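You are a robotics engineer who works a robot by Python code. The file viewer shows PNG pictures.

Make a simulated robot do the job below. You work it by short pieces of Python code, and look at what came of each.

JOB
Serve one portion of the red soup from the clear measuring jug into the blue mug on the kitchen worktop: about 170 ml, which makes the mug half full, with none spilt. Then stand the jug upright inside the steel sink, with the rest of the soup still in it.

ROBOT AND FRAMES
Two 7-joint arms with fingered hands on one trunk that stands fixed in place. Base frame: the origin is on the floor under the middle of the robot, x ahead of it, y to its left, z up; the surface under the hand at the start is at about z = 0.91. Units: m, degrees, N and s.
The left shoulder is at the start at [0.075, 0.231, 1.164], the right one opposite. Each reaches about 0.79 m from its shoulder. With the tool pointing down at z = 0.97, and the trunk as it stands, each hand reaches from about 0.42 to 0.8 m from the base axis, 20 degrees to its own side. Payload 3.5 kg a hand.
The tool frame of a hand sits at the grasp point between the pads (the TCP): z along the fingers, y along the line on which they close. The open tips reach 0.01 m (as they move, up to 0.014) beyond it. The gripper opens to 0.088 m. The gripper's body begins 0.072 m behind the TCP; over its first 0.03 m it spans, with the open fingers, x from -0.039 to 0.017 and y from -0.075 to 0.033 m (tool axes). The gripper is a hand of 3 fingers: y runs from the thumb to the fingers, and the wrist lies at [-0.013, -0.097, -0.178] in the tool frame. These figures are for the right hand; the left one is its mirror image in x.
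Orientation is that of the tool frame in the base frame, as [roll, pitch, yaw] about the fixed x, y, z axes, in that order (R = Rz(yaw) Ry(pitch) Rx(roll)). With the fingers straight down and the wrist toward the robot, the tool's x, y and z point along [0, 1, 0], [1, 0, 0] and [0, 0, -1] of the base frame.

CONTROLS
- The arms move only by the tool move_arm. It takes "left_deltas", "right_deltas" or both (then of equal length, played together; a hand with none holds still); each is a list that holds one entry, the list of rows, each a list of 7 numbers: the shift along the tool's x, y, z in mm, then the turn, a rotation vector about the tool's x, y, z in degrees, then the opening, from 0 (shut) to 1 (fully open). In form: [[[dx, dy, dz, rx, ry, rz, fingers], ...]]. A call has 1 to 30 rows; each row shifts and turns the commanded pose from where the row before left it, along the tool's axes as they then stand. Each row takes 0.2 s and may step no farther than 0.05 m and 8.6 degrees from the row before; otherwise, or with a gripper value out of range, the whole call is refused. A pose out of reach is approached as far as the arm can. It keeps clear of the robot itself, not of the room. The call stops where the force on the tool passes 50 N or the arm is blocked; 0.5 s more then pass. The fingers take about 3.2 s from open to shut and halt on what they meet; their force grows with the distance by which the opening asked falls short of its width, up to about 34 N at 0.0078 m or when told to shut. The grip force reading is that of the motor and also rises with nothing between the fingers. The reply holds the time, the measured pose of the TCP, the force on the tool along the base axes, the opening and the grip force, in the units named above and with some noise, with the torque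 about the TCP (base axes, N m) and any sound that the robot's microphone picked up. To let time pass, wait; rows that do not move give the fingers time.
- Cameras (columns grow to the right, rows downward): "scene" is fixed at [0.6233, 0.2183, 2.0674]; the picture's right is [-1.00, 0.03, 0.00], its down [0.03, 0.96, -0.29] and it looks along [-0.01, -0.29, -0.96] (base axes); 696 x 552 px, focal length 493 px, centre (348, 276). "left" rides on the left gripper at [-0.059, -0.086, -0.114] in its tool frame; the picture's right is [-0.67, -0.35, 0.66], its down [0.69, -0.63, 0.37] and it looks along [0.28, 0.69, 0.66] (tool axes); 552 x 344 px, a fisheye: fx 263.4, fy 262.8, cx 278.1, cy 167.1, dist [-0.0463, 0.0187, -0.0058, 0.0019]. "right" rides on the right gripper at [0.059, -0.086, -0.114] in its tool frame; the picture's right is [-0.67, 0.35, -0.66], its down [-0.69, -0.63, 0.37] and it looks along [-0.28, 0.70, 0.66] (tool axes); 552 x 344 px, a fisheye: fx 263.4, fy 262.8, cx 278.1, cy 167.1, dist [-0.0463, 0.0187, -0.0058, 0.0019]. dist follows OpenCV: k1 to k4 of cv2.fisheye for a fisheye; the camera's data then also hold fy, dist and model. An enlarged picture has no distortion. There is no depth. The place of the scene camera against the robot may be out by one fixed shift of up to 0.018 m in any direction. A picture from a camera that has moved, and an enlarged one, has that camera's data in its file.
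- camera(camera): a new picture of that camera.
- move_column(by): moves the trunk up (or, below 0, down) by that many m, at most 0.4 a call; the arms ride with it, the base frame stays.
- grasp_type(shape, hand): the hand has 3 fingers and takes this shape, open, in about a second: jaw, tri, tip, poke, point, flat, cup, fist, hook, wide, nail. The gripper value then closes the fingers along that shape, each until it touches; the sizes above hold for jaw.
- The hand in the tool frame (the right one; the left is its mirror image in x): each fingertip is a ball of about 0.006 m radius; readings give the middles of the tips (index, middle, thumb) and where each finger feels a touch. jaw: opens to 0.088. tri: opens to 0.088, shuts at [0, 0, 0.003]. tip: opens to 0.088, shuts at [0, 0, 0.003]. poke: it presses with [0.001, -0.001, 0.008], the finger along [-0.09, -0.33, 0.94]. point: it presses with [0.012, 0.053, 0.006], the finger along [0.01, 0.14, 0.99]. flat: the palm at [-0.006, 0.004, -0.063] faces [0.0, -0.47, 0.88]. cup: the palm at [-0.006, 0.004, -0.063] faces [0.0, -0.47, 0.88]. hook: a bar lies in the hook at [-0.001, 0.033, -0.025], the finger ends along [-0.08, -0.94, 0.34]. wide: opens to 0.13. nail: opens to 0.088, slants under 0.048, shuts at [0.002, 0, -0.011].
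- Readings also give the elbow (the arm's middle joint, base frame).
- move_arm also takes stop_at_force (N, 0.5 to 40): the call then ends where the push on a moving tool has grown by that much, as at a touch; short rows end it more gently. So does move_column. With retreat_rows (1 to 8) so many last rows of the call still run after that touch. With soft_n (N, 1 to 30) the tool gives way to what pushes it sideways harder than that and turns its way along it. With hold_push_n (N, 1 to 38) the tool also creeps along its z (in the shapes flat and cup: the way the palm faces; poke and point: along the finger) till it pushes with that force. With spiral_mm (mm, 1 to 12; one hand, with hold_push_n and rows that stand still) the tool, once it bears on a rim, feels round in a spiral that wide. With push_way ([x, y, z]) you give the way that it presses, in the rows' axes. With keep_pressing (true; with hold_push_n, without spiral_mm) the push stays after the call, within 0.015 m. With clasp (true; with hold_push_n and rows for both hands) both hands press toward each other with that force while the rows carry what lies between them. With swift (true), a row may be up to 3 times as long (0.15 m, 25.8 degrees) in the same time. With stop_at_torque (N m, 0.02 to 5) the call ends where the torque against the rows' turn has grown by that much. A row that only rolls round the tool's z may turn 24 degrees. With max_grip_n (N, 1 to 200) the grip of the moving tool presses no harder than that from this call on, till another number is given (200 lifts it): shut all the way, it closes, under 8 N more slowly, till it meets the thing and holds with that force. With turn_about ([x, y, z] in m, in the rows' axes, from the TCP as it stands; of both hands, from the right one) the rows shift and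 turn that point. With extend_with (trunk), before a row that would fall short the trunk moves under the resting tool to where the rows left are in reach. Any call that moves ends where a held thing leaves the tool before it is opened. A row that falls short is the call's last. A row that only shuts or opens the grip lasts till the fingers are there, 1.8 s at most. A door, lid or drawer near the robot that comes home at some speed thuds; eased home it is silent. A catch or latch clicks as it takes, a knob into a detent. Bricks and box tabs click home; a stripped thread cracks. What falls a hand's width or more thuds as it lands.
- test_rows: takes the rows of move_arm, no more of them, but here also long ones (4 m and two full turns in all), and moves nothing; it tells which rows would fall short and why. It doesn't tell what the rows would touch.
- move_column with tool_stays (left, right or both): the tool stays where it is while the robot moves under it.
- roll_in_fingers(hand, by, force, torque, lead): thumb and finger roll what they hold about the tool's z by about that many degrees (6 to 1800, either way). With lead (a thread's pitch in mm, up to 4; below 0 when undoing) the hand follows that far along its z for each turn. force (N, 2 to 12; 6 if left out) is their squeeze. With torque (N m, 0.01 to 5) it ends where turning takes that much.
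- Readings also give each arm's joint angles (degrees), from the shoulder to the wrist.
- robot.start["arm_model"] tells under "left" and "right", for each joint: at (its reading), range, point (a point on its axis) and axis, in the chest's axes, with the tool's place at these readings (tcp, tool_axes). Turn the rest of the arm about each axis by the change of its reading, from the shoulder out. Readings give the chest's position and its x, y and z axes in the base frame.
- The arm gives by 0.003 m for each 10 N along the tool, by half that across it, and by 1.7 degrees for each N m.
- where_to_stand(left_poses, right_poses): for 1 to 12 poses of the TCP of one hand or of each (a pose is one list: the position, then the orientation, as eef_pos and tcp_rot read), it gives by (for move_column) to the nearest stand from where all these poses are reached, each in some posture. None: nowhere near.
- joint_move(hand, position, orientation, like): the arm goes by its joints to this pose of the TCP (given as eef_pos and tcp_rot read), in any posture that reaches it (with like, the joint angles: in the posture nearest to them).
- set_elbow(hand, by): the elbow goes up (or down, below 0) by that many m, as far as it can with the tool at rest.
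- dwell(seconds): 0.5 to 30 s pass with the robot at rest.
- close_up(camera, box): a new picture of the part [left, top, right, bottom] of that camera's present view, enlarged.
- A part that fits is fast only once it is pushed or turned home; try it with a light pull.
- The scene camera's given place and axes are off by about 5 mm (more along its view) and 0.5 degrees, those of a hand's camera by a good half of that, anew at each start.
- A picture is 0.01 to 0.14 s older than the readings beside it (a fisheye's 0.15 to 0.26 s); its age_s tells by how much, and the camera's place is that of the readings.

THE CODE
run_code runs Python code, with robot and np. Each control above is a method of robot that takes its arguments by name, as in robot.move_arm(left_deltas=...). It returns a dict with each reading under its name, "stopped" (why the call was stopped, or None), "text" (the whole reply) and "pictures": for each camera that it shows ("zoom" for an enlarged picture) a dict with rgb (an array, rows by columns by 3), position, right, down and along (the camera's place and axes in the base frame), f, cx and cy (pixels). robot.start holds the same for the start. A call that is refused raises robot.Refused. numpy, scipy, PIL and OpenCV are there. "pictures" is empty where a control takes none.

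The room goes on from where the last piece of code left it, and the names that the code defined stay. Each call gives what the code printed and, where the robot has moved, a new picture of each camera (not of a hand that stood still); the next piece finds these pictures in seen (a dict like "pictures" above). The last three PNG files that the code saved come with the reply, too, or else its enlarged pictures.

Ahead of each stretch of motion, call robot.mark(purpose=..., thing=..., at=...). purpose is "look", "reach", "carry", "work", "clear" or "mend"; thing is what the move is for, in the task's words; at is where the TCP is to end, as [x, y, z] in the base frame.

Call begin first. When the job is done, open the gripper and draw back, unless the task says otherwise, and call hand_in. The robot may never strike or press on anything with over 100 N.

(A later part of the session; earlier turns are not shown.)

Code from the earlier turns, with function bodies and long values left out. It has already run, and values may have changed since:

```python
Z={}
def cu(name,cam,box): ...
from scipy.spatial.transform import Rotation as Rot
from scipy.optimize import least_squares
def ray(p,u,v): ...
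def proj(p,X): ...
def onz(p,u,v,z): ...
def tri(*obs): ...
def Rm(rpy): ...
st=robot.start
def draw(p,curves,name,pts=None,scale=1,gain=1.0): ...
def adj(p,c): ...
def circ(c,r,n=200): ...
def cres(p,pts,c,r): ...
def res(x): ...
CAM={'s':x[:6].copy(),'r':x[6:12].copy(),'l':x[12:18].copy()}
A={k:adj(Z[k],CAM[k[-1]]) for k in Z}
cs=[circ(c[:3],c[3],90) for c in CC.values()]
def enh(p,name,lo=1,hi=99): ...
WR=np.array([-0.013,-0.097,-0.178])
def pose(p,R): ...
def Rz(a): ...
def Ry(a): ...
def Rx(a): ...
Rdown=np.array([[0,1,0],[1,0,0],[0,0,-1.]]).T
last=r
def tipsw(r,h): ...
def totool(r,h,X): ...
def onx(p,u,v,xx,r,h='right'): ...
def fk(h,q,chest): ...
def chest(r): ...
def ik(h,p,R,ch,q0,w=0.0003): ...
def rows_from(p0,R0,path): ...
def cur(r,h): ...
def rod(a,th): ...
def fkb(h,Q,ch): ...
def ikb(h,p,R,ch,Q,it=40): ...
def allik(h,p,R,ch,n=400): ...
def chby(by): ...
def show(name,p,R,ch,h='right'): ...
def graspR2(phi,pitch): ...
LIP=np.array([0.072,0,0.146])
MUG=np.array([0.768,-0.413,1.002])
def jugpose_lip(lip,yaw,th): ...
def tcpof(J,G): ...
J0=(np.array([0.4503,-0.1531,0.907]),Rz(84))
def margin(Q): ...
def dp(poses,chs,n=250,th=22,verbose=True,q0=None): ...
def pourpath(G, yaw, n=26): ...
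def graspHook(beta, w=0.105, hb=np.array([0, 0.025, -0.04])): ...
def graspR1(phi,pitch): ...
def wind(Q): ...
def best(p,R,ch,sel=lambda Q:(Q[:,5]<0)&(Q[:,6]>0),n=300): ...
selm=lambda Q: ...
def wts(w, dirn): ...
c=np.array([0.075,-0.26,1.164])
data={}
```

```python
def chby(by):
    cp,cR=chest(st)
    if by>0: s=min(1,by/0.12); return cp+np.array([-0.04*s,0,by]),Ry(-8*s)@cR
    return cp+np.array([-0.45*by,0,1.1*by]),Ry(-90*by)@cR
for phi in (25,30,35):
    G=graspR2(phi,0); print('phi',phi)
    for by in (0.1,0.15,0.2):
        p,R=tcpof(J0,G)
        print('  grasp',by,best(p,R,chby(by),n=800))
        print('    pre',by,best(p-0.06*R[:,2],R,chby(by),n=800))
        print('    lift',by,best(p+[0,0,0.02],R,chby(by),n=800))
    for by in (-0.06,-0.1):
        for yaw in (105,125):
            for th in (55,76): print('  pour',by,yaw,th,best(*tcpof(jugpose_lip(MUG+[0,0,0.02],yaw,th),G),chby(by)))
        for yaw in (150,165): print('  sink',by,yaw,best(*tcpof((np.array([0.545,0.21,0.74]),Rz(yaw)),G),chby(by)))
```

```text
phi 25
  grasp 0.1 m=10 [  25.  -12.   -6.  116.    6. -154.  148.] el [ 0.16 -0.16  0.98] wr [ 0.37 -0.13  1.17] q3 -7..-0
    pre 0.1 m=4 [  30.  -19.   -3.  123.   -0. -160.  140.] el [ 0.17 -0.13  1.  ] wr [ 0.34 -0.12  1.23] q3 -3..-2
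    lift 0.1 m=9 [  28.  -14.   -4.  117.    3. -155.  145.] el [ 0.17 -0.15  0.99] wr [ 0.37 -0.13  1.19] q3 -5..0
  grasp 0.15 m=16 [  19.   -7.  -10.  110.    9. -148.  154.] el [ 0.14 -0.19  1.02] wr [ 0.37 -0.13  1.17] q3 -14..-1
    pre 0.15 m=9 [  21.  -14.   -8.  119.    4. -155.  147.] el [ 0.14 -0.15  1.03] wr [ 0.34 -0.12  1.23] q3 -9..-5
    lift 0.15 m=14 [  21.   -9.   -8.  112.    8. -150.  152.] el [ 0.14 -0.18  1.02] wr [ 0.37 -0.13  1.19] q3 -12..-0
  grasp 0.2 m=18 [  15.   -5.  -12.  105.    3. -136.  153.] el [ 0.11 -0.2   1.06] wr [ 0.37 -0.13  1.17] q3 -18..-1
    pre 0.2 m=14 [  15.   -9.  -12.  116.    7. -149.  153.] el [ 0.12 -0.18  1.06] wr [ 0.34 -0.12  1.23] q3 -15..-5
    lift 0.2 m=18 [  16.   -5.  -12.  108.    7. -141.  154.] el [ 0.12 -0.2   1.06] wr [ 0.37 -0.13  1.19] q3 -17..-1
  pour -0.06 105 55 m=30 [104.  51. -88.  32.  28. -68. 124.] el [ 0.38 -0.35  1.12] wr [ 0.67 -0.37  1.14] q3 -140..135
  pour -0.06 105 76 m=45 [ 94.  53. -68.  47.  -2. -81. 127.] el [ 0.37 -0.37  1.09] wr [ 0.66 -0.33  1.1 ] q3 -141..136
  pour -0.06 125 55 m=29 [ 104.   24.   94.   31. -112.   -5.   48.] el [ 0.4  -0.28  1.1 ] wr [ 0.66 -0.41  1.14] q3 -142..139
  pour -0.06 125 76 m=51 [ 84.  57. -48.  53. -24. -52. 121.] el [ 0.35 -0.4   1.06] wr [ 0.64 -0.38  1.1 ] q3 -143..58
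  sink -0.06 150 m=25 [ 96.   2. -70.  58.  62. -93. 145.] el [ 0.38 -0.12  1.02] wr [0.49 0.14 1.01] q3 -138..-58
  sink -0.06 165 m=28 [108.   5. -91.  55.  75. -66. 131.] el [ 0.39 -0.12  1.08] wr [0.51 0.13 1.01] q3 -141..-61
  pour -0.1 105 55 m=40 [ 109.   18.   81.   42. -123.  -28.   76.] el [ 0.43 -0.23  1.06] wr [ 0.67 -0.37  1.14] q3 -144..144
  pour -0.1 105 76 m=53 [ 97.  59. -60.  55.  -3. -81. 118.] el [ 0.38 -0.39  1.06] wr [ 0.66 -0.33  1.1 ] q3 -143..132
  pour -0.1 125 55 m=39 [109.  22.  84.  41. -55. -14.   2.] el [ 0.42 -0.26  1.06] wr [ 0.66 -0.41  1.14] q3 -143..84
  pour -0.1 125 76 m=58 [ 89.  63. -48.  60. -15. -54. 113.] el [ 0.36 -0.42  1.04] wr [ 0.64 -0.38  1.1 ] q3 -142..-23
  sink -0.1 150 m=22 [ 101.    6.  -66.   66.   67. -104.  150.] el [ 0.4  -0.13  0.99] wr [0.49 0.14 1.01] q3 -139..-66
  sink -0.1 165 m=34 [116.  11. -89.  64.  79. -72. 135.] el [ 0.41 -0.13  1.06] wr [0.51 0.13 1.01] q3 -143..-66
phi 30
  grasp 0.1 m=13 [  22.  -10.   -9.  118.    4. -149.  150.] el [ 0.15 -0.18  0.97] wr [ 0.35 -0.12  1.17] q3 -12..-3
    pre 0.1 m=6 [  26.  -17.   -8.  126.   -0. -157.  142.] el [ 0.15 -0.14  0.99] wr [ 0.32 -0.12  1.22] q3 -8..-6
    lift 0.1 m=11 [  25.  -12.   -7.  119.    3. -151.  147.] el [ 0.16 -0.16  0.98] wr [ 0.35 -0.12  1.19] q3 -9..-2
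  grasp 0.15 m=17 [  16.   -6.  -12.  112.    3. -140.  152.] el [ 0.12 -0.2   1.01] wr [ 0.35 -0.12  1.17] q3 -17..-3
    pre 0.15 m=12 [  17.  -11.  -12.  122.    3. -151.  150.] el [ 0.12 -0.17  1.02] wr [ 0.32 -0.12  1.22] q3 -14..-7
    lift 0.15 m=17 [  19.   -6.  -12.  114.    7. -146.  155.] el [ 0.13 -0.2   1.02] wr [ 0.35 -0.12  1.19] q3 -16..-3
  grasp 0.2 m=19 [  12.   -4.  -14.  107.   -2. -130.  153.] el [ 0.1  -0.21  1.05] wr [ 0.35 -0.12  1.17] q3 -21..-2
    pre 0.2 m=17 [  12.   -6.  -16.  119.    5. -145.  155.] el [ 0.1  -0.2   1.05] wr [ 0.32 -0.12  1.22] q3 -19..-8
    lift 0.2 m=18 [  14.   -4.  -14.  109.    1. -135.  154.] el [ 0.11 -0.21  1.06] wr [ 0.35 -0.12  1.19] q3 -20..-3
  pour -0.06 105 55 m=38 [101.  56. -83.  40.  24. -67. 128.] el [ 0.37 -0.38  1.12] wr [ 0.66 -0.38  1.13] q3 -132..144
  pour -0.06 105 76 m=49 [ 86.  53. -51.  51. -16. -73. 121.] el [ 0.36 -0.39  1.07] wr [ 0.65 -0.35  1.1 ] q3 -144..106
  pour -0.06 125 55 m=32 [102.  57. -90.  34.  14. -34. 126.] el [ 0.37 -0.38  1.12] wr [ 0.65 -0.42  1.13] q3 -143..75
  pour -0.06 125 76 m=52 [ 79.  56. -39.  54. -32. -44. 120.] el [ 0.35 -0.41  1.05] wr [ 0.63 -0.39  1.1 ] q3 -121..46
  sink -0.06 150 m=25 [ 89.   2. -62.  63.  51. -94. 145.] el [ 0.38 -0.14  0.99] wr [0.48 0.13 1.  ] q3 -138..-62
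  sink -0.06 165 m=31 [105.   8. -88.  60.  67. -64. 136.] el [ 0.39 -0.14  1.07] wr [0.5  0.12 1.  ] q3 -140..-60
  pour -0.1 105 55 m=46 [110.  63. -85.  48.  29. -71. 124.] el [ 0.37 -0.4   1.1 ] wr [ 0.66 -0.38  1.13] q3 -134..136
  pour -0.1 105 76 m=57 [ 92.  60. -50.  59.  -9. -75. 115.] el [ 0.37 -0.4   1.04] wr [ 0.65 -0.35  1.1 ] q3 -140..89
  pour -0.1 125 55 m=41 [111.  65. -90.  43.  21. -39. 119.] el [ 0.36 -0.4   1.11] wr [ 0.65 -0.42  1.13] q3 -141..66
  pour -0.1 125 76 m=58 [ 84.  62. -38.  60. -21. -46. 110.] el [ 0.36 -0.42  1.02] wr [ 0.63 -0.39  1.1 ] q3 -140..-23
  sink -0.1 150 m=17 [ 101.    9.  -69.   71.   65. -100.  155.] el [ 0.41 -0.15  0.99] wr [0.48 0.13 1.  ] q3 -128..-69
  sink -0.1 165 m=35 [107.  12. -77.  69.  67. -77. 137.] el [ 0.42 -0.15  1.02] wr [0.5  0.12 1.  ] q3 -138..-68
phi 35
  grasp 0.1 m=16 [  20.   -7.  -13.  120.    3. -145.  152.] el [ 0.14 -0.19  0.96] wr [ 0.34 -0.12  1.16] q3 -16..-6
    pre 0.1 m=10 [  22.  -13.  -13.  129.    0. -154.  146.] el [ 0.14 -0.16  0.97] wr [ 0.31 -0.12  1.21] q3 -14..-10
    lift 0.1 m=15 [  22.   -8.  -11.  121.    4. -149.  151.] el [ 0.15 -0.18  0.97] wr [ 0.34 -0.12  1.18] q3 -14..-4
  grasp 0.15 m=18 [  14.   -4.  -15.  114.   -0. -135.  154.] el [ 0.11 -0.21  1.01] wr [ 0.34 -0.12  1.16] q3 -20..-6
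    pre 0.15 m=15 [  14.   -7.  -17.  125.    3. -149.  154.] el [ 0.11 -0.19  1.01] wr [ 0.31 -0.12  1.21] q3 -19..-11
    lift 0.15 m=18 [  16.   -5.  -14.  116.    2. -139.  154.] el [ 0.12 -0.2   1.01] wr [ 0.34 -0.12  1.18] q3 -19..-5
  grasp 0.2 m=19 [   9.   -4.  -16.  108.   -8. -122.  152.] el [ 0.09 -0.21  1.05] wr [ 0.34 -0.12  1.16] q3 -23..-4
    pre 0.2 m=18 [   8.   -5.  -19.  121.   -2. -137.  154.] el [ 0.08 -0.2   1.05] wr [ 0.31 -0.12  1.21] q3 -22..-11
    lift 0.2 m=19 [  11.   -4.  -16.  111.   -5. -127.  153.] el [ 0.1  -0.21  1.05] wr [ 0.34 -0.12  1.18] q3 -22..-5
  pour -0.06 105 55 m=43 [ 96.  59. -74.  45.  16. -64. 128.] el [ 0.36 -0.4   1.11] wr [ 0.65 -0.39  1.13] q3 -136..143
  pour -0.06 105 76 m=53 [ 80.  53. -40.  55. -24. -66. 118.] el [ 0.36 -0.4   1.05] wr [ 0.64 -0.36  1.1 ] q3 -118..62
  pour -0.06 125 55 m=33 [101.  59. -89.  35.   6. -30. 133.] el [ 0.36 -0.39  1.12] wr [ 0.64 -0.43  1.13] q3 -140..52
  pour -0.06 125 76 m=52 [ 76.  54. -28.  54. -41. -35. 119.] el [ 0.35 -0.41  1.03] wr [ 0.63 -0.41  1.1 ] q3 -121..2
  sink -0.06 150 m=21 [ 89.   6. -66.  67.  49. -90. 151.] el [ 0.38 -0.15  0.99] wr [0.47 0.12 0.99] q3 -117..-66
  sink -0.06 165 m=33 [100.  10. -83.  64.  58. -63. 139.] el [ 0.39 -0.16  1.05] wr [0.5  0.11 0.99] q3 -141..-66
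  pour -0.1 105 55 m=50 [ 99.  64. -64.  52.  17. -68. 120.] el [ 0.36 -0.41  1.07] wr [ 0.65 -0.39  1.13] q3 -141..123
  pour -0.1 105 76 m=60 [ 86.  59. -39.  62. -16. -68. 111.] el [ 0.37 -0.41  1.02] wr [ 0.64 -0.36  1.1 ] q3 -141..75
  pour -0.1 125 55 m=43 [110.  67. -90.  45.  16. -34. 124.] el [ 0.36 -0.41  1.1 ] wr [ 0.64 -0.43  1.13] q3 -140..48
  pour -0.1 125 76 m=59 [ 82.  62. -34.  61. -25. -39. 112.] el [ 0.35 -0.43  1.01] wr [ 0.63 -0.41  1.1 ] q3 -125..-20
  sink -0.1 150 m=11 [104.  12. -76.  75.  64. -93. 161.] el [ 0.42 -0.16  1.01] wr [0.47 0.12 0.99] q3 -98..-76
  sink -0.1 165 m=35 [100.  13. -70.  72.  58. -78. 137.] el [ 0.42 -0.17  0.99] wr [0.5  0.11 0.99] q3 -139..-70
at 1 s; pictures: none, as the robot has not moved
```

```python
G=graspR2(30,0); p,R=tcpof(J0,G)
for by in (0.15,0.2):
  for nm,pp in (('grasp',p),('pre',p-0.06*R[:,2])):
    Q,P=allik('right',pp,R,chby(by),3000)
    for s in (-1,1):
        k=(np.sign(Q[:,5])==s)&(wind(Q)>-90)&(Q[:,0]<80)
        q=Q[k];e=P[k][:,3];o=np.argsort(q[:,1])
        print(by,nm,s)
        for j in o[np.linspace(0,len(o)-1,3).astype(int)]: print('    ',np.round(q[j]),np.round(e[j],2))
qa=np.array(last['right_joint angles']); p0,R0=cur(last,'right'); ch=chest(last)
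def jpath(qs,n):
    qs=np.array(qs,float); s=np.linspace(0,len(qs)-1,n+1)[1:]
    Q=np.stack([np.interp(s,np.arange(len(qs)),qs[:,i]) for i in range(7)],1); pp,RR,_,_=fkb('right',Q,ch)
    return [(a,b,1) for a,b in zip(pp,RR)]
for mid in ([70,50,-40,90,-30,0,0],[60,40,-20,90,0,0,60],[70,50,-40,90,-90,0,30]):
    print(robot.test_rows(right_deltas=[rows_from(p0,R0,jpath([qa,mid,[30,15,-14,100,0,-80,130],[12,-6,-16,119,5,-145,155]],30))])['text'])
```

```text
0.15 grasp -1
     [  14.  -21.   -3.  112.  -23. -118.  130.] [ 0.1  -0.13  1.02]
     [  15.  -11.   -9.  112.   -7. -132.  143.] [ 0.11 -0.17  1.01]
     [  18.    2.  -17.  113.   21. -154.  170.] [ 0.14 -0.23  1.01]
0.15 grasp 1
     [  14.  -21.   -3.  112.   77.  118. -130.] [ 0.1  -0.13  1.03]
     [  19.    3.  -18.  113.   70.  157. -142.] [ 0.14 -0.24  1.01]
     [ 67.  48. -83. 115. 162. 151. -58.] [ 0.28 -0.39  1.24]
0.15 pre -1
     [  16.  -21.   -7.  122.  -18. -132.  130.] [ 0.11 -0.12  1.03]
     [  17.  -12.  -12.  122.    0. -149.  147.] [ 0.12 -0.16  1.02]
     [  18.   -7.  -14.  122.   16. -162.  161.] [ 0.13 -0.19  1.02]
0.15 pre 1
     [  16.  -21.   -7.  122.   65.  133. -147.] [ 0.11 -0.13  1.03]
     [  17.  -12.  -12.  122.   58.  150. -156.] [ 0.12 -0.17  1.02]
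     [  18.   -7.  -14.  122.   51.  162. -163.] [ 0.13 -0.19  1.02]
0.2 grasp -1
     [   9.  -21.   -2.  107.  -27. -108.  131.] [ 0.08 -0.13  1.07]
     [  11.   -8.  -12.  107.   -7. -125.  148.] [ 0.1  -0.19  1.05]
     [  15.    5.  -21.  107.   17. -143.  170.] [ 0.12 -0.25  1.06]
0.2 grasp 1
     [   9.  -21.   -3.  107.   84.  108. -118.] [ 0.08 -0.13  1.07]
     [ 50.  43. -70. 109. 136. 159. -76.] [ 0.25 -0.39  1.21]
     [ 62.  45. -85. 109. 162. 143. -51.] [ 0.28 -0.39  1.26]
0.2 pre -1
     [   8.  -21.   -8.  118.  -23. -121.  130.] [ 0.08 -0.13  1.07]
     [  10.  -12.  -13.  118.   -7. -135.  144.] [ 0.09 -0.17  1.06]
     [  14.   -0.  -19.  119.   20. -157.  170.] [ 0.11 -0.23  1.05]
0.2 pre 1
     [   9.  -21.   -8.  118.   75.  121. -133.] [ 0.08 -0.13  1.07]
     [  13.   -2.  -19.  119.   66.  154. -145.] [ 0.11 -0.22  1.05]
     [ 69.  49. -87. 121. 162. 155. -54.] [ 0.29 -0.39  1.3 ]
every row is in reach
right fingertips at the last pose, as now bent (base frame): [[0.403, -0.298, 0.83], [0.391, -0.295, 0.823], [0.411, -0.157, 0.827]]
every row is in reach
right fingertips at the last pose, as now bent (base frame): [[0.403, -0.298, 0.83], [0.391, -0.295, 0.823], [0.411, -0.158, 0.827]]
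every row is in reach
right fingertips at the last pose, as now bent (base frame): [[0.403, -0.298, 0.83], [0.391, -0.295, 0.822], [0.411, -0.157, 0.827]]
at 1 s; pictures: scene
```

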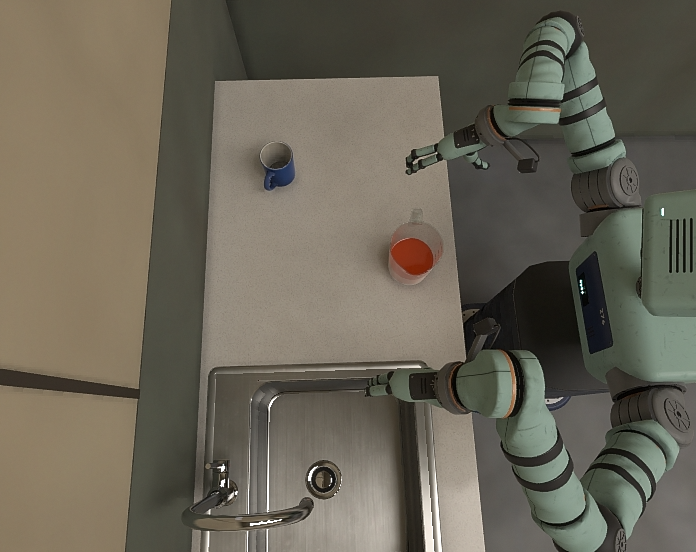

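```python
def emu(pR,by):
    c0=chest(last); c=chby(by); T=c0[1]@c[1].T
    return (T@(pR[0]-c[0])+c0[0],T@pR[1],1)
def jw(w,yaw,th,G):
    R=Rz(yaw)@Ry(th)@G[1]; return np.array(w)-R@WR,R
G=graspR2(30,0); B1=0.18; B2=-0.07
p,R=tcpof(J0,G)
seq=[((p-0.06*R[:,2],R),B1),((p,R),B1),((p+[0,0,0.03],R),B1),(jw([0.45,-0.22,1.2],100,0,G),B1),(jw([0.53,-0.33,1.2],115,5,G),B1),
     (jw([0.53,-0.33,1.2],115,5,G),0.05),(jw([0.53,-0.33,1.2],115,5,G),B2),(jw([0.58,-0.42,1.17],120,35,G),B2),
     (tcpof(jugpose_lip(MUG+[0,0,0.03],120,56),G),B2),(tcpof(jugpose_lip(MUG+[0,0,0.02],120,78),G),B2),(tcpof(jugpose_lip(MUG+[0,0,0.03],120,56),G),B2),
     (jw([0.56,-0.38,1.2],120,25,G),B2),(jw([0.55,-0.15,1.2],135,0,G),B2),(tcpof((np.array([0.555,0.21,0.94]),Rz(155)),G),B2),(tcpof((np.array([0.555,0.21,0.74]),Rz(155)),G),B2)]
for s,b in seq: print(best(*s,chby(b),n=400))
un=jpath([qa,[60,40,-20,90,0,0,60],[30,15,-14,100,0,-80,130],[12,-6,-16,119,5,-145,155]],15)
print(robot.test_rows(right_deltas=[rows_from(p0,R0,un+[emu(*s) for s in seq])])['text'])
```

```text
m=15 [  14.   -8.  -15.  120.    5. -148.  153.] el [ 0.11 -0.19  1.04] wr [ 0.32 -0.12  1.22] q3 -18..-8
m=18 [  14.   -4.  -14.  109.    2. -135.  154.] el [ 0.11 -0.21  1.04] wr [ 0.35 -0.12  1.17] q3 -19..-4
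m=18 [  17.   -5.  -13.  113.    5. -142.  154.] el [ 0.12 -0.2   1.04] wr [ 0.35 -0.12  1.2 ] q3 -18..-3
m=36 [  30.   13.   -6.   93.   16. -115.  133.] el [ 0.2  -0.29  1.08] wr [ 0.45 -0.22  1.2 ] q3 -42..31
m=58 [ 44.  35. -19.  65.  28. -78. 114.] el [ 0.25 -0.37  1.17] wr [ 0.53 -0.33  1.2 ] q3 -144..140
m=60 [  52.   37.   -5.   81.   39. -104.  112.] el [ 0.28 -0.38  1.06] wr [ 0.53 -0.33  1.2 ] q3 -143..141
m=38 [  73.   60.  -15.   90.   73. -126.  132.] el [ 0.33 -0.44  1.03] wr [ 0.53 -0.33  1.2 ] q3 -144..143
m=67 [ 84.  73. -45.  69.  42. -68. 103.] el [ 0.31 -0.46  1.09] wr [ 0.58 -0.42  1.17] q3 -133..87
m=38 [105.  21.  89.  40. -58.  -7.   1.] el [ 0.41 -0.26  1.09] wr [ 0.65 -0.41  1.14] q3 -139..89
m=55 [ 80.  56. -37.  57. -29. -52. 116.] el [ 0.35 -0.41  1.04] wr [ 0.63 -0.38  1.1 ] q3 -140..-9
m=38 [104.  21.  86.  40. -59.  -8.   5.] el [ 0.41 -0.26  1.08] wr [ 0.65 -0.41  1.14] q3 -136..86
m=67 [ 73.  49.   0.  77.  35. -97.  89.] el [ 0.35 -0.4   1.  ] wr [ 0.56 -0.38  1.2 ] q3 -128..103
m=36 [  86.   37.  -26.   86.   75. -128.  136.] el [ 0.4  -0.32  1.03] wr [ 0.55 -0.15  1.2 ] q3 -141..144
m=36 [134.  14. -94.  58. 103. -77. 136.] el [ 0.36 -0.13  1.2 ] wr [0.5  0.13 1.2 ] q3 -133..4
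m=29 [ 97.   6. -72.  61.  59. -84. 143.] el [ 0.39 -0.14  1.02] wr [0.5  0.13 1.  ] q3 -142..-64
right hand would fall short: row 29, 30 (row 29: the arm would meet the other arm; short by 0.024 m and 1.0 degrees; another posture of the arm reaches the last pose; with extend_with the robot looks for a place from which the rows are in reach)
right fingertips at the last pose, as now bent (base frame): [[0.676, 0.145, 1.015], [0.671, 0.136, 1.005], [0.547, 0.2, 0.998]]
at 1 s; pictures: scene
```

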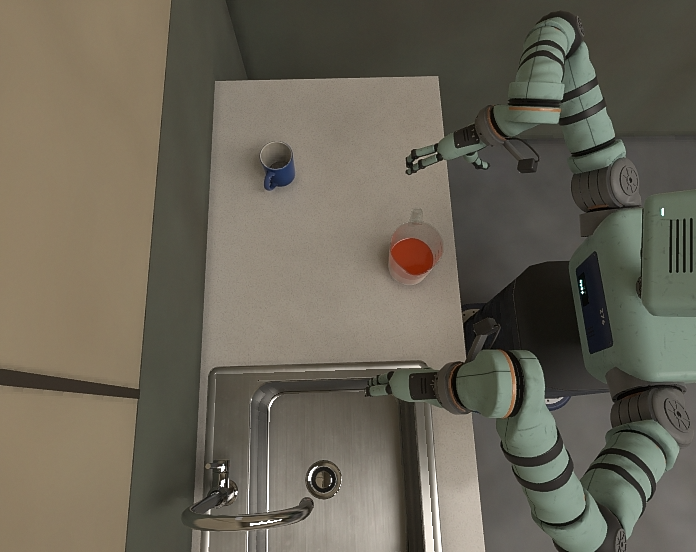

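```python
robot.mark(purpose="reach",thing="clear measuring jug",at=[0.442,-0.232,1.019])
def brief(r,h='right'):
    print('t',r['time_s'],'stopped',r['stopped'])
    for k in ('eef_pos','tcp_rot','ft_force','wrist_torque','finger_gap','grip_force','fingertips','joint angles','elbow'): print('  ',k,r.get(h+'_'+k))
    print('  chest',r['chest position'],r['chest axes'][0],r['trunk travel left (down, up)'])
    for k in r:
        if k not in st: print('  *',k,r[k])
last=robot.move_column(by=0.18); brief(last)
p,R=tcpof(J0,G); ch=chest(last)
for d in (0,0.06,0.09): print(best(p-d*R[:,2],R,ch,n=800))
print(best(p-0.09*R[:,2]+[0.03,-0.05,0.02],R,ch,n=800))
```

```text
t 3.7 stopped None
   eef_pos [0.4224, -0.2212, 1.4388]
   tcp_rot [179.8, 0.0, 90.1]
   ft_force [-0.6, 0.6, -0.1]
   wrist_torque [0.0, -0.01, 0.0]
   finger_gap 0.1293
   grip_force 0.1
   fingertips [[0.0056, 0.0705, -0.0124], [-0.0092, 0.0711, -0.0105], [0.0005, -0.0707, -0.0136]]
   joint angles [116.1, 79.8, -70.4, 107.4, -118.8, 109.5, -160.4]
   elbow [0.1711, -0.4517, 1.5027]
  chest [-0.0241, -0.0004, 1.3245] [0.9999, 0.0, -0.0119] [-0.399, 0.056]
m=18 [  14.   -5.  -14.  109.    1. -133.  153.] el [ 0.11 -0.2   1.04] wr [ 0.35 -0.12  1.17] q3 -20..-3
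m=15 [  14.   -8.  -15.  120.    4. -147.  153.] el [ 0.11 -0.19  1.04] wr [ 0.32 -0.12  1.22] q3 -18..-8
m=12 [  15.  -11.  -14.  124.    3. -152.  150.] el [ 0.11 -0.17  1.05] wr [ 0.31 -0.12  1.24] q3 -16..-10
m=16 [  21.   -7.   -3.  123.    6. -148.  141.] el [ 0.14 -0.19  1.05] wr [ 0.34 -0.17  1.26] q3 -6..5
at 4 s; pictures: scene, right, left
```

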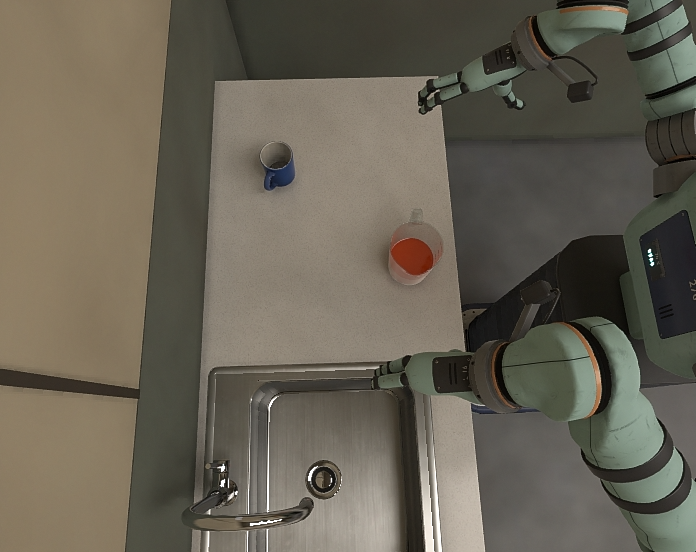

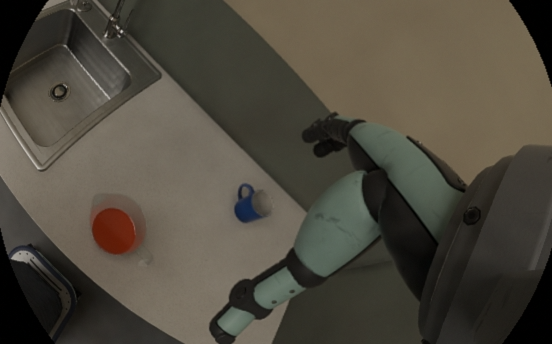

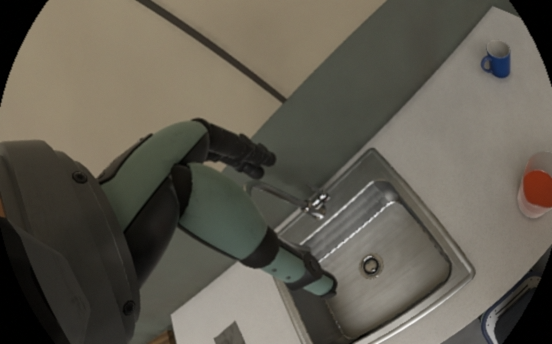

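```python
qa=np.array(last['right_joint angles']); p0,R0=cur(last,'right'); ch=chest(last)
qt=np.array([22,-3,-12,120,4,-130,145.])
pt,Rt,Pt=fk('right',qt,ch); print(pt,Rot.from_matrix(Rt@R.T).as_rotvec(degrees=True))
for a,b,_ in jpath([qa,qt],10): print(a,'wr',a+b@WR,'cam',a+b@[0.059,-0.086,-0.114])
cu('mug2_r','right',[225,175,285,235]); cu('jug2_r','right',[80,185,165,272]); cu('mug2_l','left',[478,38,516,80])
for k in ('mug2_r','jug2_r','mug2_l'):
    A[k]=adj(Z[k],CAM[k[-1]]); draw(A[k],cs,k,gain=1.6)
```

```text
[ 0.4797 -0.2156  1.1332] [  3.4288 -15.1254   9.1116]
[ 0.4343 -0.1044  1.4176] wr [ 0.3449 -0.1932  1.5769] cam [ 0.3528 -0.1007  1.5488]
[0.4144 0.0026 1.4213] wr [ 0.3602 -0.1588  1.532 ] cam [ 0.3681 -0.0644  1.5525]
[0.3872 0.0687 1.4603] wr [ 0.3672 -0.1315  1.4882] cam [ 0.3946 -0.0592  1.5466]
[0.3859 0.08   1.5134] wr [ 0.368  -0.1115  1.448 ] cam [ 0.4299 -0.068   1.5087]
[0.4221 0.0451 1.5438] wr [ 0.3651 -0.0989  1.4124] cam [ 0.4518 -0.0673  1.442 ]
[ 0.4791 -0.0143  1.5254] wr [ 0.3608 -0.0937  1.3806] cam [ 0.4476 -0.0505  1.3785]
[ 0.5292 -0.0777  1.4565] wr [ 0.3564 -0.0955  1.3511] cam [ 0.4318 -0.0349  1.3444]
[ 0.5505 -0.1338  1.3539] wr [ 0.3522 -0.1037  1.3217] cam [ 0.4274 -0.0432  1.3314]
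[ 0.5336 -0.1795  1.2394] wr [ 0.3471 -0.1174  1.2905] cam [ 0.4356 -0.0825  1.3091]
[ 0.4797 -0.2156  1.1332] wr [ 0.3392 -0.1353  1.2559] cam [ 0.4359 -0.1405  1.2609]
mug2_r (552, 552, 3) {'position': array([ 0.3364, -0.162 ,  1.5546]), 'right': array([ 0.3494, -0.6693,  0.6557]), 'down': array([-0.6289, -0.6863, -0.3653]), 'along': array([ 0.6946, -0.2847, -0.6607]), 'f': 2059.2, 'cx': 464.6, 'cy': -32.8, 'age_s': 0.245}
jug2_r (552, 552, 3) {'position': array([ 0.3364, -0.162 ,  1.5546]), 'right': array([ 0.3494, -0.6693,  0.6557]), 'down': array([-0.6289, -0.6863, -0.3653]), 'along': array([ 0.6946, -0.2847, -0.6607]), 'f': 930.4, 'cx': 982.7, 'cy': -19.2, 'age_s': 0.245}
mug2_l (552, 552, 3) {'position': array([0.4421, 0.1021, 1.599 ]), 'right': array([-0.3466, -0.6699, -0.6566]), 'down': array([-0.6305,  0.6846, -0.3657]), 'along': array([ 0.6945,  0.2872, -0.6597]), 'f': 1021.8, 'cx': -1065.1, 'cy': 947.8, 'age_s': 0.22}
at 4 s; pictures: mug2_r.png, jug2_r.png, mug2_l.png
```

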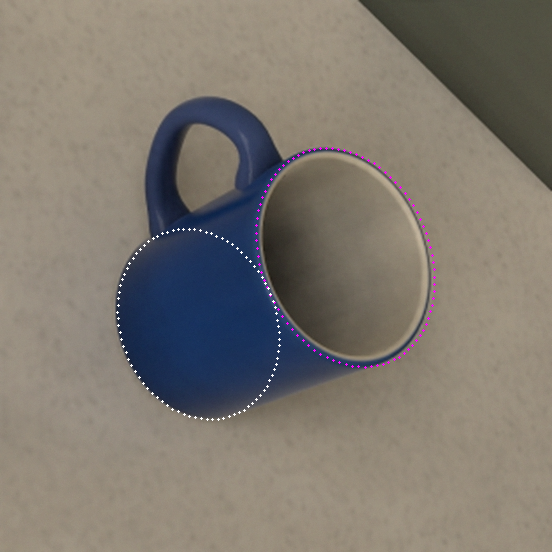

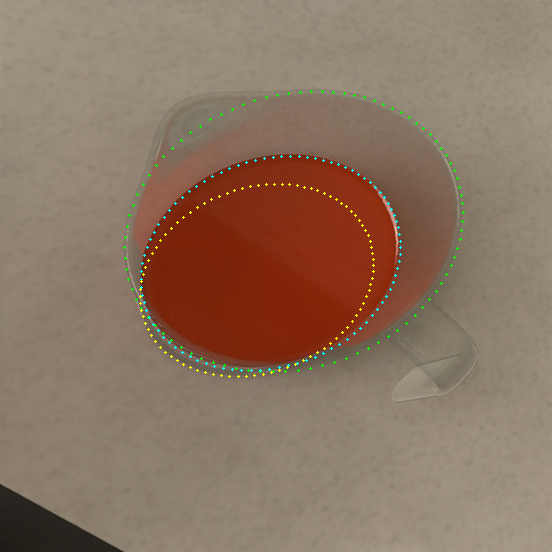

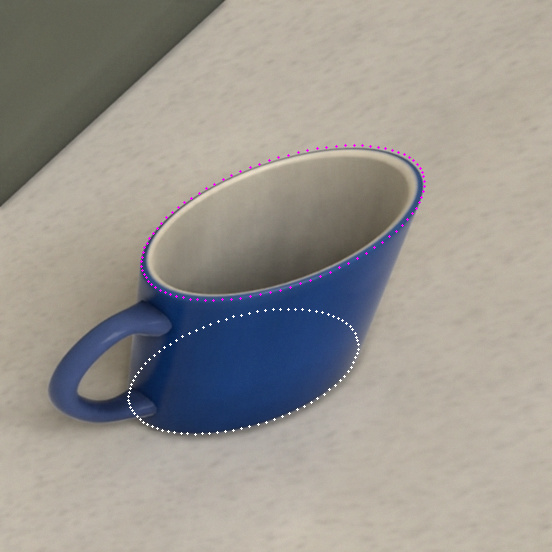

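```python
pg,Rg=tcpof(J0,G)
pt=pg+[0.005,0,0.115]; Rt=tcpof(J0,graspR2(38,0))[1]
print(best(pt,Rt,ch,n=1000))
q,e1,e2=ik('right',pt,Rt,ch,np.array([18,-7,-14,124,4,-143,150.])); print(q,e1,e2)
try:
    last=robot.joint_move(hand='right',position=pose(pt,Rt)[:3],orientation=pose(pt,Rt)[3:],like=list(map(float,q))); brief(last)
except robot.Refused as e: print('refused',e)
```

```text
m=16 [  23.   -7.  -12.  120.    4. -147.  152.] el [ 0.15 -0.19  1.06] wr [ 0.34 -0.12  1.27] q3 -15..-4
[  23.0144   -7.6077  -11.294   119.8377    1.9351 -145.6694  150.3557] 1.7512360350034976e-06 0.0007586148115516859
t 8.5 stopped None
   eef_pos [0.4477, -0.2325, 1.1313]
   tcp_rot [180.0, -37.9, -6.0]
   ft_force [-0.5, -1.6, 0.2]
   wrist_torque [-0.01, 0.04, 0.0]
   finger_gap 0.1293
   grip_force 0.0
   fingertips [[0.0056, 0.0705, -0.0124], [-0.0092, 0.0711, -0.0105], [-0.0006, -0.0704, -0.0129]]
   joint angles [80.6, 53.4, -87.2, 122.5, 117.6, -155.0, -101.6]
   elbow [0.2898, -0.3946, 1.3452]
  chest [-0.0252, 0.0003, 1.3254] [0.9999, 0.0, -0.0118] [-0.399, 0.056]
at 9 s; pictures: scene, right
```

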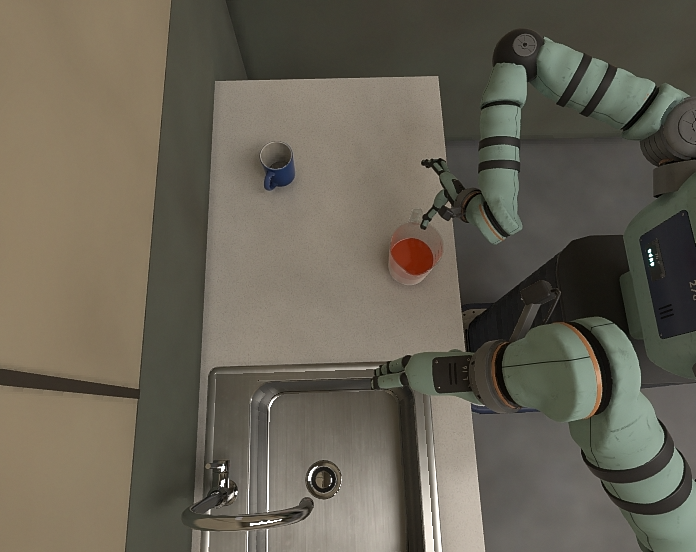

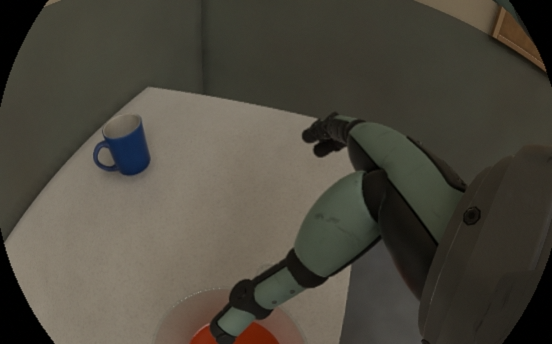

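```python
qa=np.array(last['right_joint angles']); p0,R0=cur(last,'right'); ch=chest(last)
print(robot.test_rows(right_deltas=[rows_from(p0,R0,[emu(*s) for s in seq[:-2]])])['text'])
for qt in ([22,-6,-12,119,4,-146,152.],[24,2,-12,117,10,-138,150.]):
    qt=np.array(qt); pt,Rt,Pt=fk('right',qt,ch); print(pt,Rot.from_matrix(Rt@Rg.T).as_rotvec(degrees=True))
    for a,b,_ in jpath([qa,qt],8): print(a,'wr',a+b@WR,'cam',a+b@[0.059,-0.086,-0.114],'th',a+b@[0,-0.075,-0.012],'f',a+b@[0,0.075,-0.012])
```

```text
right hand would fall short: row 5, 6, 7, 8, 9, 10, 11, 12, 13 (row 5: joint 3, 7 at its end (1 is at the shoulder); short by 0.073 m and 8.0 degrees; another posture of the arm reaches the last pose; with extend_with the robot looks for a place from which the rows are in reach)
right fingertips at the last pose, as now bent (base frame): [[0.641, -0.197, 1.498], [0.635, -0.206, 1.489], [0.541, -0.101, 1.471]]
[ 0.4461 -0.2334  1.1231] [-1.1292 -6.9098  0.2767]
[ 0.4673 -0.1733  1.1517] wr [ 0.3219 -0.0882  1.2653] cam [ 0.403  -0.1365  1.2873] th [ 0.4728 -0.1112  1.1952] f [ 0.4399 -0.2357  1.1182]
[ 0.4722 -0.1356  1.1722] wr [ 0.3103 -0.0623  1.2705] cam [ 0.3631 -0.1428  1.2814] th [ 0.4695 -0.108   1.2429] f [ 0.4512 -0.1593  1.1032]
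[ 0.4672 -0.1181  1.1838] wr [ 0.3032 -0.0466  1.28  ] cam [ 0.3267 -0.1343  1.246 ] th [ 0.4447 -0.1335  1.2547] f [ 0.4688 -0.0908  1.1129]
[ 0.4604 -0.1123  1.1834] wr [ 0.3025 -0.0422  1.2902] cam [ 0.309  -0.0956  1.2096] th [ 0.4116 -0.1524  1.2257] f [ 0.4941 -0.0547  1.1472]
[ 0.4581 -0.1142  1.1761] wr [ 0.3083 -0.049   1.2968] cam [ 0.3223 -0.0448  1.201 ] th [ 0.3875 -0.1417  1.1812] f [ 0.5196 -0.0709  1.1864]
[ 0.4619 -0.1302  1.1662] wr [ 0.3189 -0.0663  1.2954] cam [ 0.3655 -0.0232  1.2222] th [ 0.3892 -0.1146  1.1508] f [ 0.5279 -0.1375  1.2031]
[ 0.4639 -0.1699  1.1505] wr [ 0.3307 -0.0922  1.2827] cam [ 0.4149 -0.0599  1.2472] th [ 0.4178 -0.1104  1.1403] f [ 0.5005 -0.2281  1.1827]
[ 0.4461 -0.2334  1.1231] wr [ 0.339  -0.1242  1.2568] cam [ 0.4335 -0.1448  1.2491] th [ 0.4464 -0.158   1.1322] f [ 0.4314 -0.3072  1.1333]
[ 0.4804 -0.242   1.1261] [ -0.87   -10.4438   6.4563]
[ 0.4676 -0.181   1.1511] wr [ 0.326  -0.093   1.2671] cam [ 0.4061 -0.1434  1.2878] th [ 0.4753 -0.1194  1.1948] f [ 0.4383 -0.2425  1.1176]
[ 0.4748 -0.1496  1.1691] wr [ 0.3186 -0.0712  1.2727] cam [ 0.3689 -0.1536  1.2816] th [ 0.4752 -0.1224  1.24  ] f [ 0.4509 -0.1722  1.1006]
[ 0.4726 -0.135   1.1774] wr [ 0.3154 -0.0589  1.2812] cam [ 0.3347 -0.1472  1.246 ] th [ 0.453  -0.1499  1.2493] f [ 0.4718 -0.1076  1.1066]
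[ 0.4689 -0.1289  1.1747] wr [ 0.3175 -0.057   1.2895] cam [ 0.3193 -0.1105  1.2087] th [ 0.422  -0.1683  1.2195] f [ 0.5012 -0.0716  1.1367]
[ 0.4702 -0.1283  1.1668] wr [ 0.3248 -0.0656  1.294 ] cam [ 0.3344 -0.0615  1.1976] th [ 0.4004 -0.1571  1.1751] f [ 0.5312 -0.0837  1.1742]
[ 0.4788 -0.1409  1.1586] wr [ 0.3355 -0.0843  1.2911] cam [ 0.3782 -0.039   1.2167] th [ 0.405  -0.1291  1.1449] f [ 0.5459 -0.1447  1.194 ]
[ 0.4877 -0.1778  1.1475] wr [ 0.3467 -0.1115  1.2778] cam [ 0.4285 -0.0722  1.2435] th [ 0.437  -0.1223  1.1366] f [ 0.5286 -0.2328  1.1803]
[ 0.4804 -0.242   1.1261] wr [ 0.3542 -0.1451  1.2525] cam [ 0.4506 -0.1554  1.2506] th [ 0.472  -0.167   1.1348] f [ 0.4732 -0.317   1.1357]
at 9 s; pictures: scene
```

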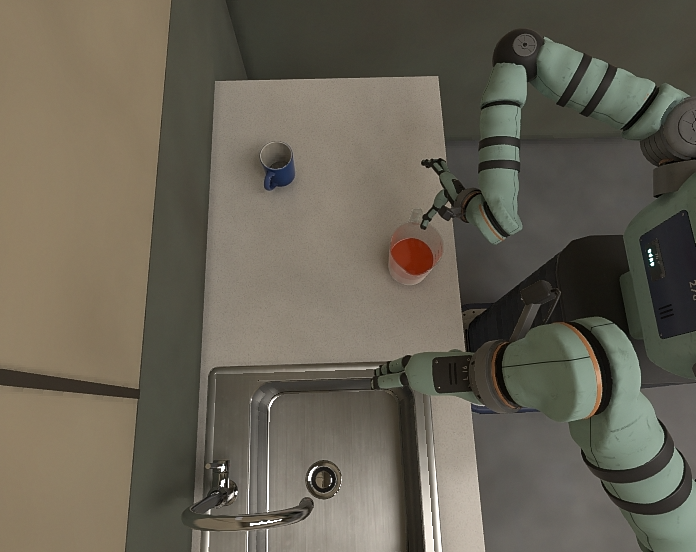

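```python
robot.mark(purpose="mend",thing="clear measuring jug",at=[0.447,-0.232,1.13])
q,e1,e2=ik('right',p0,R0,ch,np.array([23,-5,-13,120,8,-150,156.])); print(q)
try:
    last=robot.joint_move(hand='right',position=pose(p0,R0)[:3],orientation=pose(p0,R0)[3:],like=list(map(float,q))); brief(last)
except robot.Refused as e: print('refused',e)
```

```text
[  23.3125   -4.7273  -12.5845  119.3943    8.0481 -149.859   156.0307]
t 9.9 stopped None
   eef_pos [0.4483, -0.232, 1.131]
   tcp_rot [-180.0, -38.0, -6.1]
   ft_force [-0.2, 0.0, 1.0]
   wrist_torque [0.0, -0.02, -0.02]
   finger_gap 0.1293
   grip_force 0.0
   fingertips [[0.0056, 0.0705, -0.0124], [-0.0092, 0.0711, -0.0105], [-0.0006, -0.0704, -0.0129]]
   joint angles [83.4, 53.8, -89.7, 123.0, 116.1, -151.1, -103.4]
   elbow [0.2901, -0.3928, 1.3544]
  chest [-0.0239, -0.001, 1.3218] [0.9999, 0.0, -0.0129] [-0.399, 0.056]
at 10 s; pictures: scene
```

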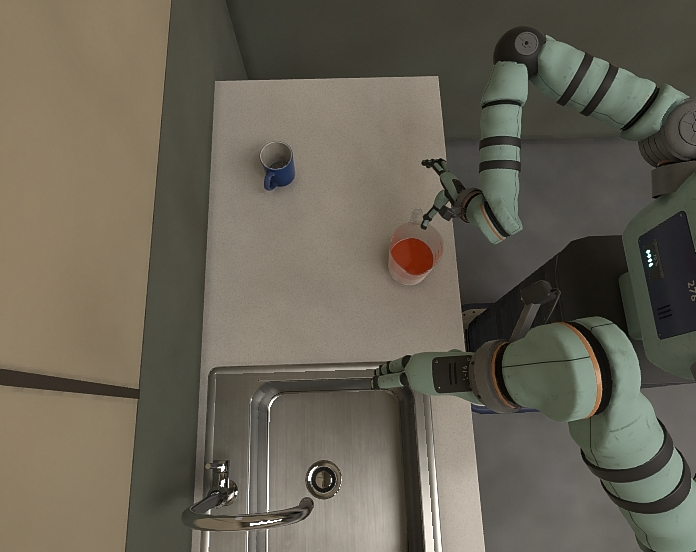

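```python
qa=np.array(last['right_joint angles']); p0,R0=cur(last,'right'); ch=chest(last)
def T(path): return robot.test_rows(right_deltas=[rows_from(p0,R0,path)])['text'].split('\n')[0]
rest=[emu(*s) for s in seq[:-2]]
for name,qs in {'neg':[qa,[22,-6,-12,119,4,-146,152.]],'neg2':[qa,[50,35,-40,105,60,-110,30],[24,5,-12,112,10,-125,145.]],
   'pos':[qa,[70,55,-75,115,120,0,-60],[69,49,-87,118,155,145,-58.]],
   'pos2':[qa,[70,55,-75,115,120,-60,-30],[70,55,-75,115,140,40,-40],[62,45,-80,115,150,150,-62.]]}.items():
    print(name,T(jpath(qs,16)+rest))
```

```text
neg every row is in reach
neg2 every row is in reach
pos every row is in reach
pos2 every row is in reach
at 10 s; pictures: scene
```

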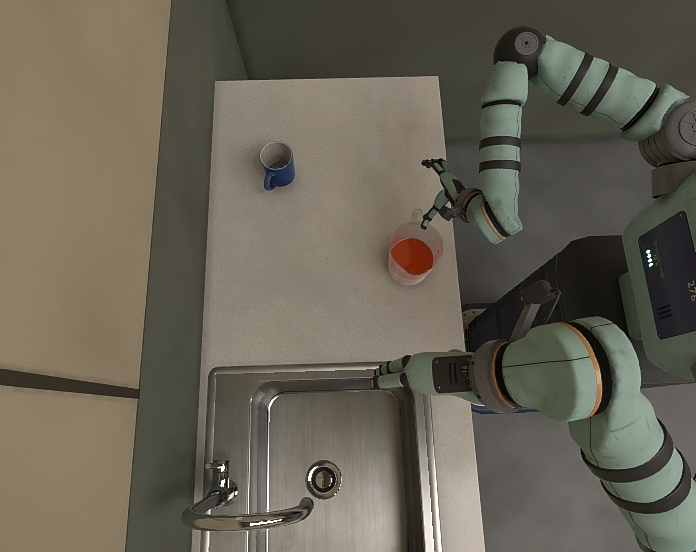

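```python
from scipy.interpolate import CubicSpline
ppre=pg+[0,0,0.085]
qpre,e1,e2=ik('right',ppre,Rg,ch,np.array([20,-8,-12,116,4,-146,151.])); print(qpre,e1)
n=26; s=np.linspace(0,1,n+1)[1:]
def ease(n,k=3):
    v=np.minimum(1,np.minimum(np.arange(1,n+1),np.arange(n,0,-1))/(k+0.5)); return np.cumsum(v)/v.sum()
s=ease(n,3)
Q=CubicSpline([0,0.5,1],[qa,[50,30,-48,113,60,-132,24],qpre])(s)
pp,RR,_,_=fkb('right',Q,ch); e0=p0-fk('right',qa,ch)[0]
path=[(a+e0*(1-t),b,1-0.46*min(1,t*2)) for a,b,t in zip(pp,RR,s)]
rows=np.array(rows_from(p0,R0,path))
print(np.linalg.norm(rows[:,:3],axis=1).max(),np.linalg.norm(rows[:,3:6],axis=1).max(),min(min((a+b@[0,y,0.005])[2] for y in (-0.06,0.06)) for a,b,_ in path))
t=T(path+[(pg,Rg,0.54)]); print(t)
if t.startswith('every'):
    last=robot.move_arm(right_deltas=[rows.tolist()],swift=True); brief(last)
```

```text
[  22.8855   -9.9458   -8.5335  116.2061    4.3876 -149.1506  149.288 ] 1.3073706995129095e-06
20.980932720099602 15.771766399217304 1.0706480109142995
every row is in reach
t 15.9 stopped None
   eef_pos [0.4409, -0.2324, 1.1037]
   tcp_rot [179.8, -29.6, -5.7]
   ft_force [0.5, -0.1, -0.6]
   wrist_torque [-0.04, -0.03, 0.02]
   finger_gap 0.0719
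   grip_force 0.1
   fingertips [[0.0056, 0.0406, 0.0047], [-0.0089, 0.0409, 0.0028], [-0.0005, -0.0422, 0.003]]
   joint angles [23.2, -4.4, -12.1, 117.2, 22.4, -164.1, 165.7]
   elbow [0.1577, -0.1978, 1.0589]
  chest [-0.0242, 0.0003, 1.3233] [0.9999, 0.0, -0.0116] [-0.399, 0.056]
  * right joints allow a turn about the tool's z of [0.0, -170.0]
at 16 s; pictures: scene, right
```

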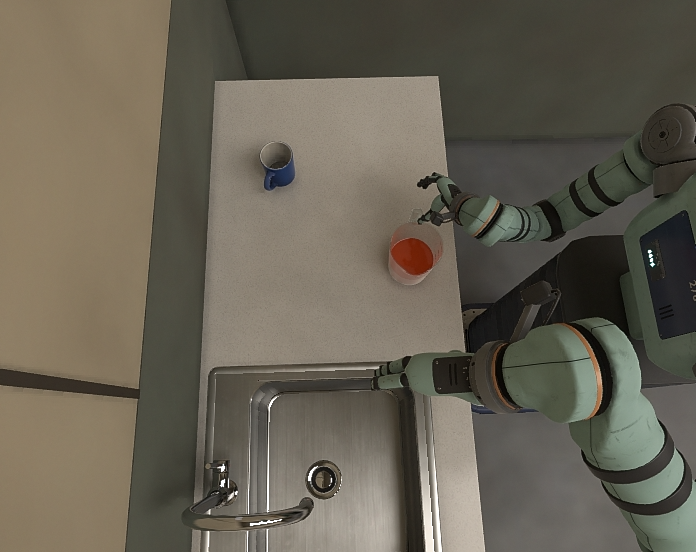

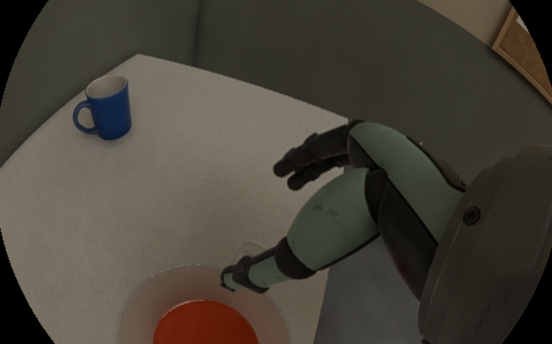

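```python
def jugcurves(J):
    a=np.linspace(0,2*np.pi,24,endpoint=False)
    ell=lambda u,w: np.stack([u+0.0055*np.cos(a),0.011*np.sin(a),np.full(24,w)],1)
    C=[circ([0,0,0.1455],0.060,120),circ([0,0,0.0],0.0502,90),np.r_[ell(-0.094,0.122),ell(-0.094,0.035)],LIP[None]+np.array([[0,0,0],[0,.001,0],[0,-.001,0]])]
    return [J[0]+c@J[1].T for c in C]
def snap(name,cam,box,curves=(),pts=None,gain=1.7):
    r=robot.close_up(camera=cam,box=box); Z[name]=r['pictures']['zoom']; A[name]=adj(Z[name],CAM[cam[0]]); draw(A[name],curves,name,pts,gain=gain); return A[name]
snap('p1_r','right',[170,210,320,344],jugcurves(J0),tipsw(last,'right'))
snap('p1_s','scene',[390,160,485,250],jugcurves(J0),tipsw(last,'right'));
```

```text
at 16 s; pictures: p1_r.png, p1_s.png
```

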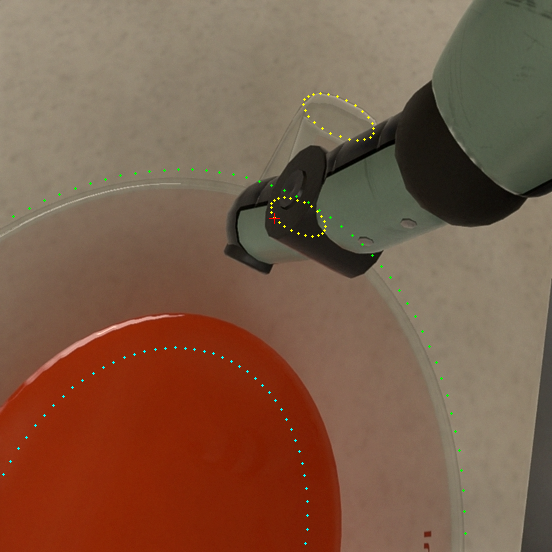

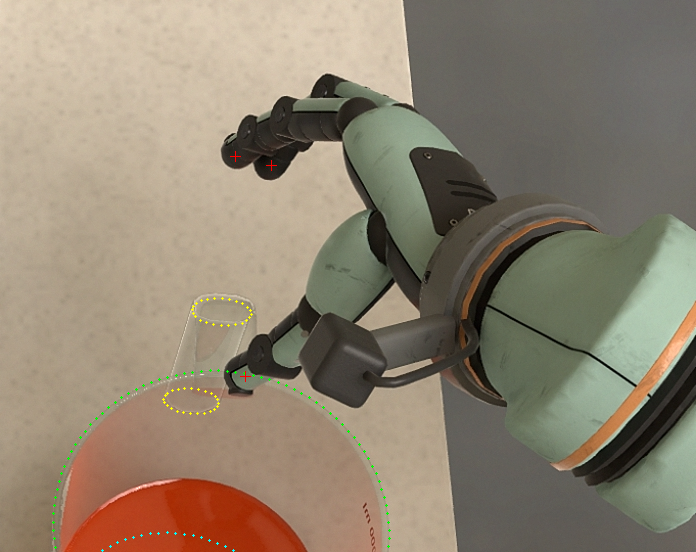

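```python
snap('p2_r','right',[110,250,300,344]); snap('m3_r','right',[65,68,140,145]); snap('f3_r','right',[215,135,345,300],pts=tipsw(last,'right'),gain=2.5)
for n,a,b in [('thumb tip',(238,378),(250,238)),('thumb IP',(272,361),(322,212)),('thumb MCP',(315,325),(455,155))]:
    X,e=tri((A['p1_s'],*a),(Z['p1_r'],*b)); print(n,totool(last,'right',X),e,onx(Z['p1_r'],*b,0,last))
```

```text
thumb tip [ 0.0051 -0.0482 -0.0022] [0.002, 0.002] [ 0.     -0.0472  0.0056]
thumb IP [ 0.0026 -0.0449 -0.0165] [0.0009, 0.0009] [ 0.     -0.044  -0.0127]
thumb MCP [-0.0059 -0.0325 -0.0297] [0.0012, 0.0012] [ 0.     -0.0379 -0.0392]
at 16 s; pictures: p2_r.png, m3_r.png, f3_r.png
```

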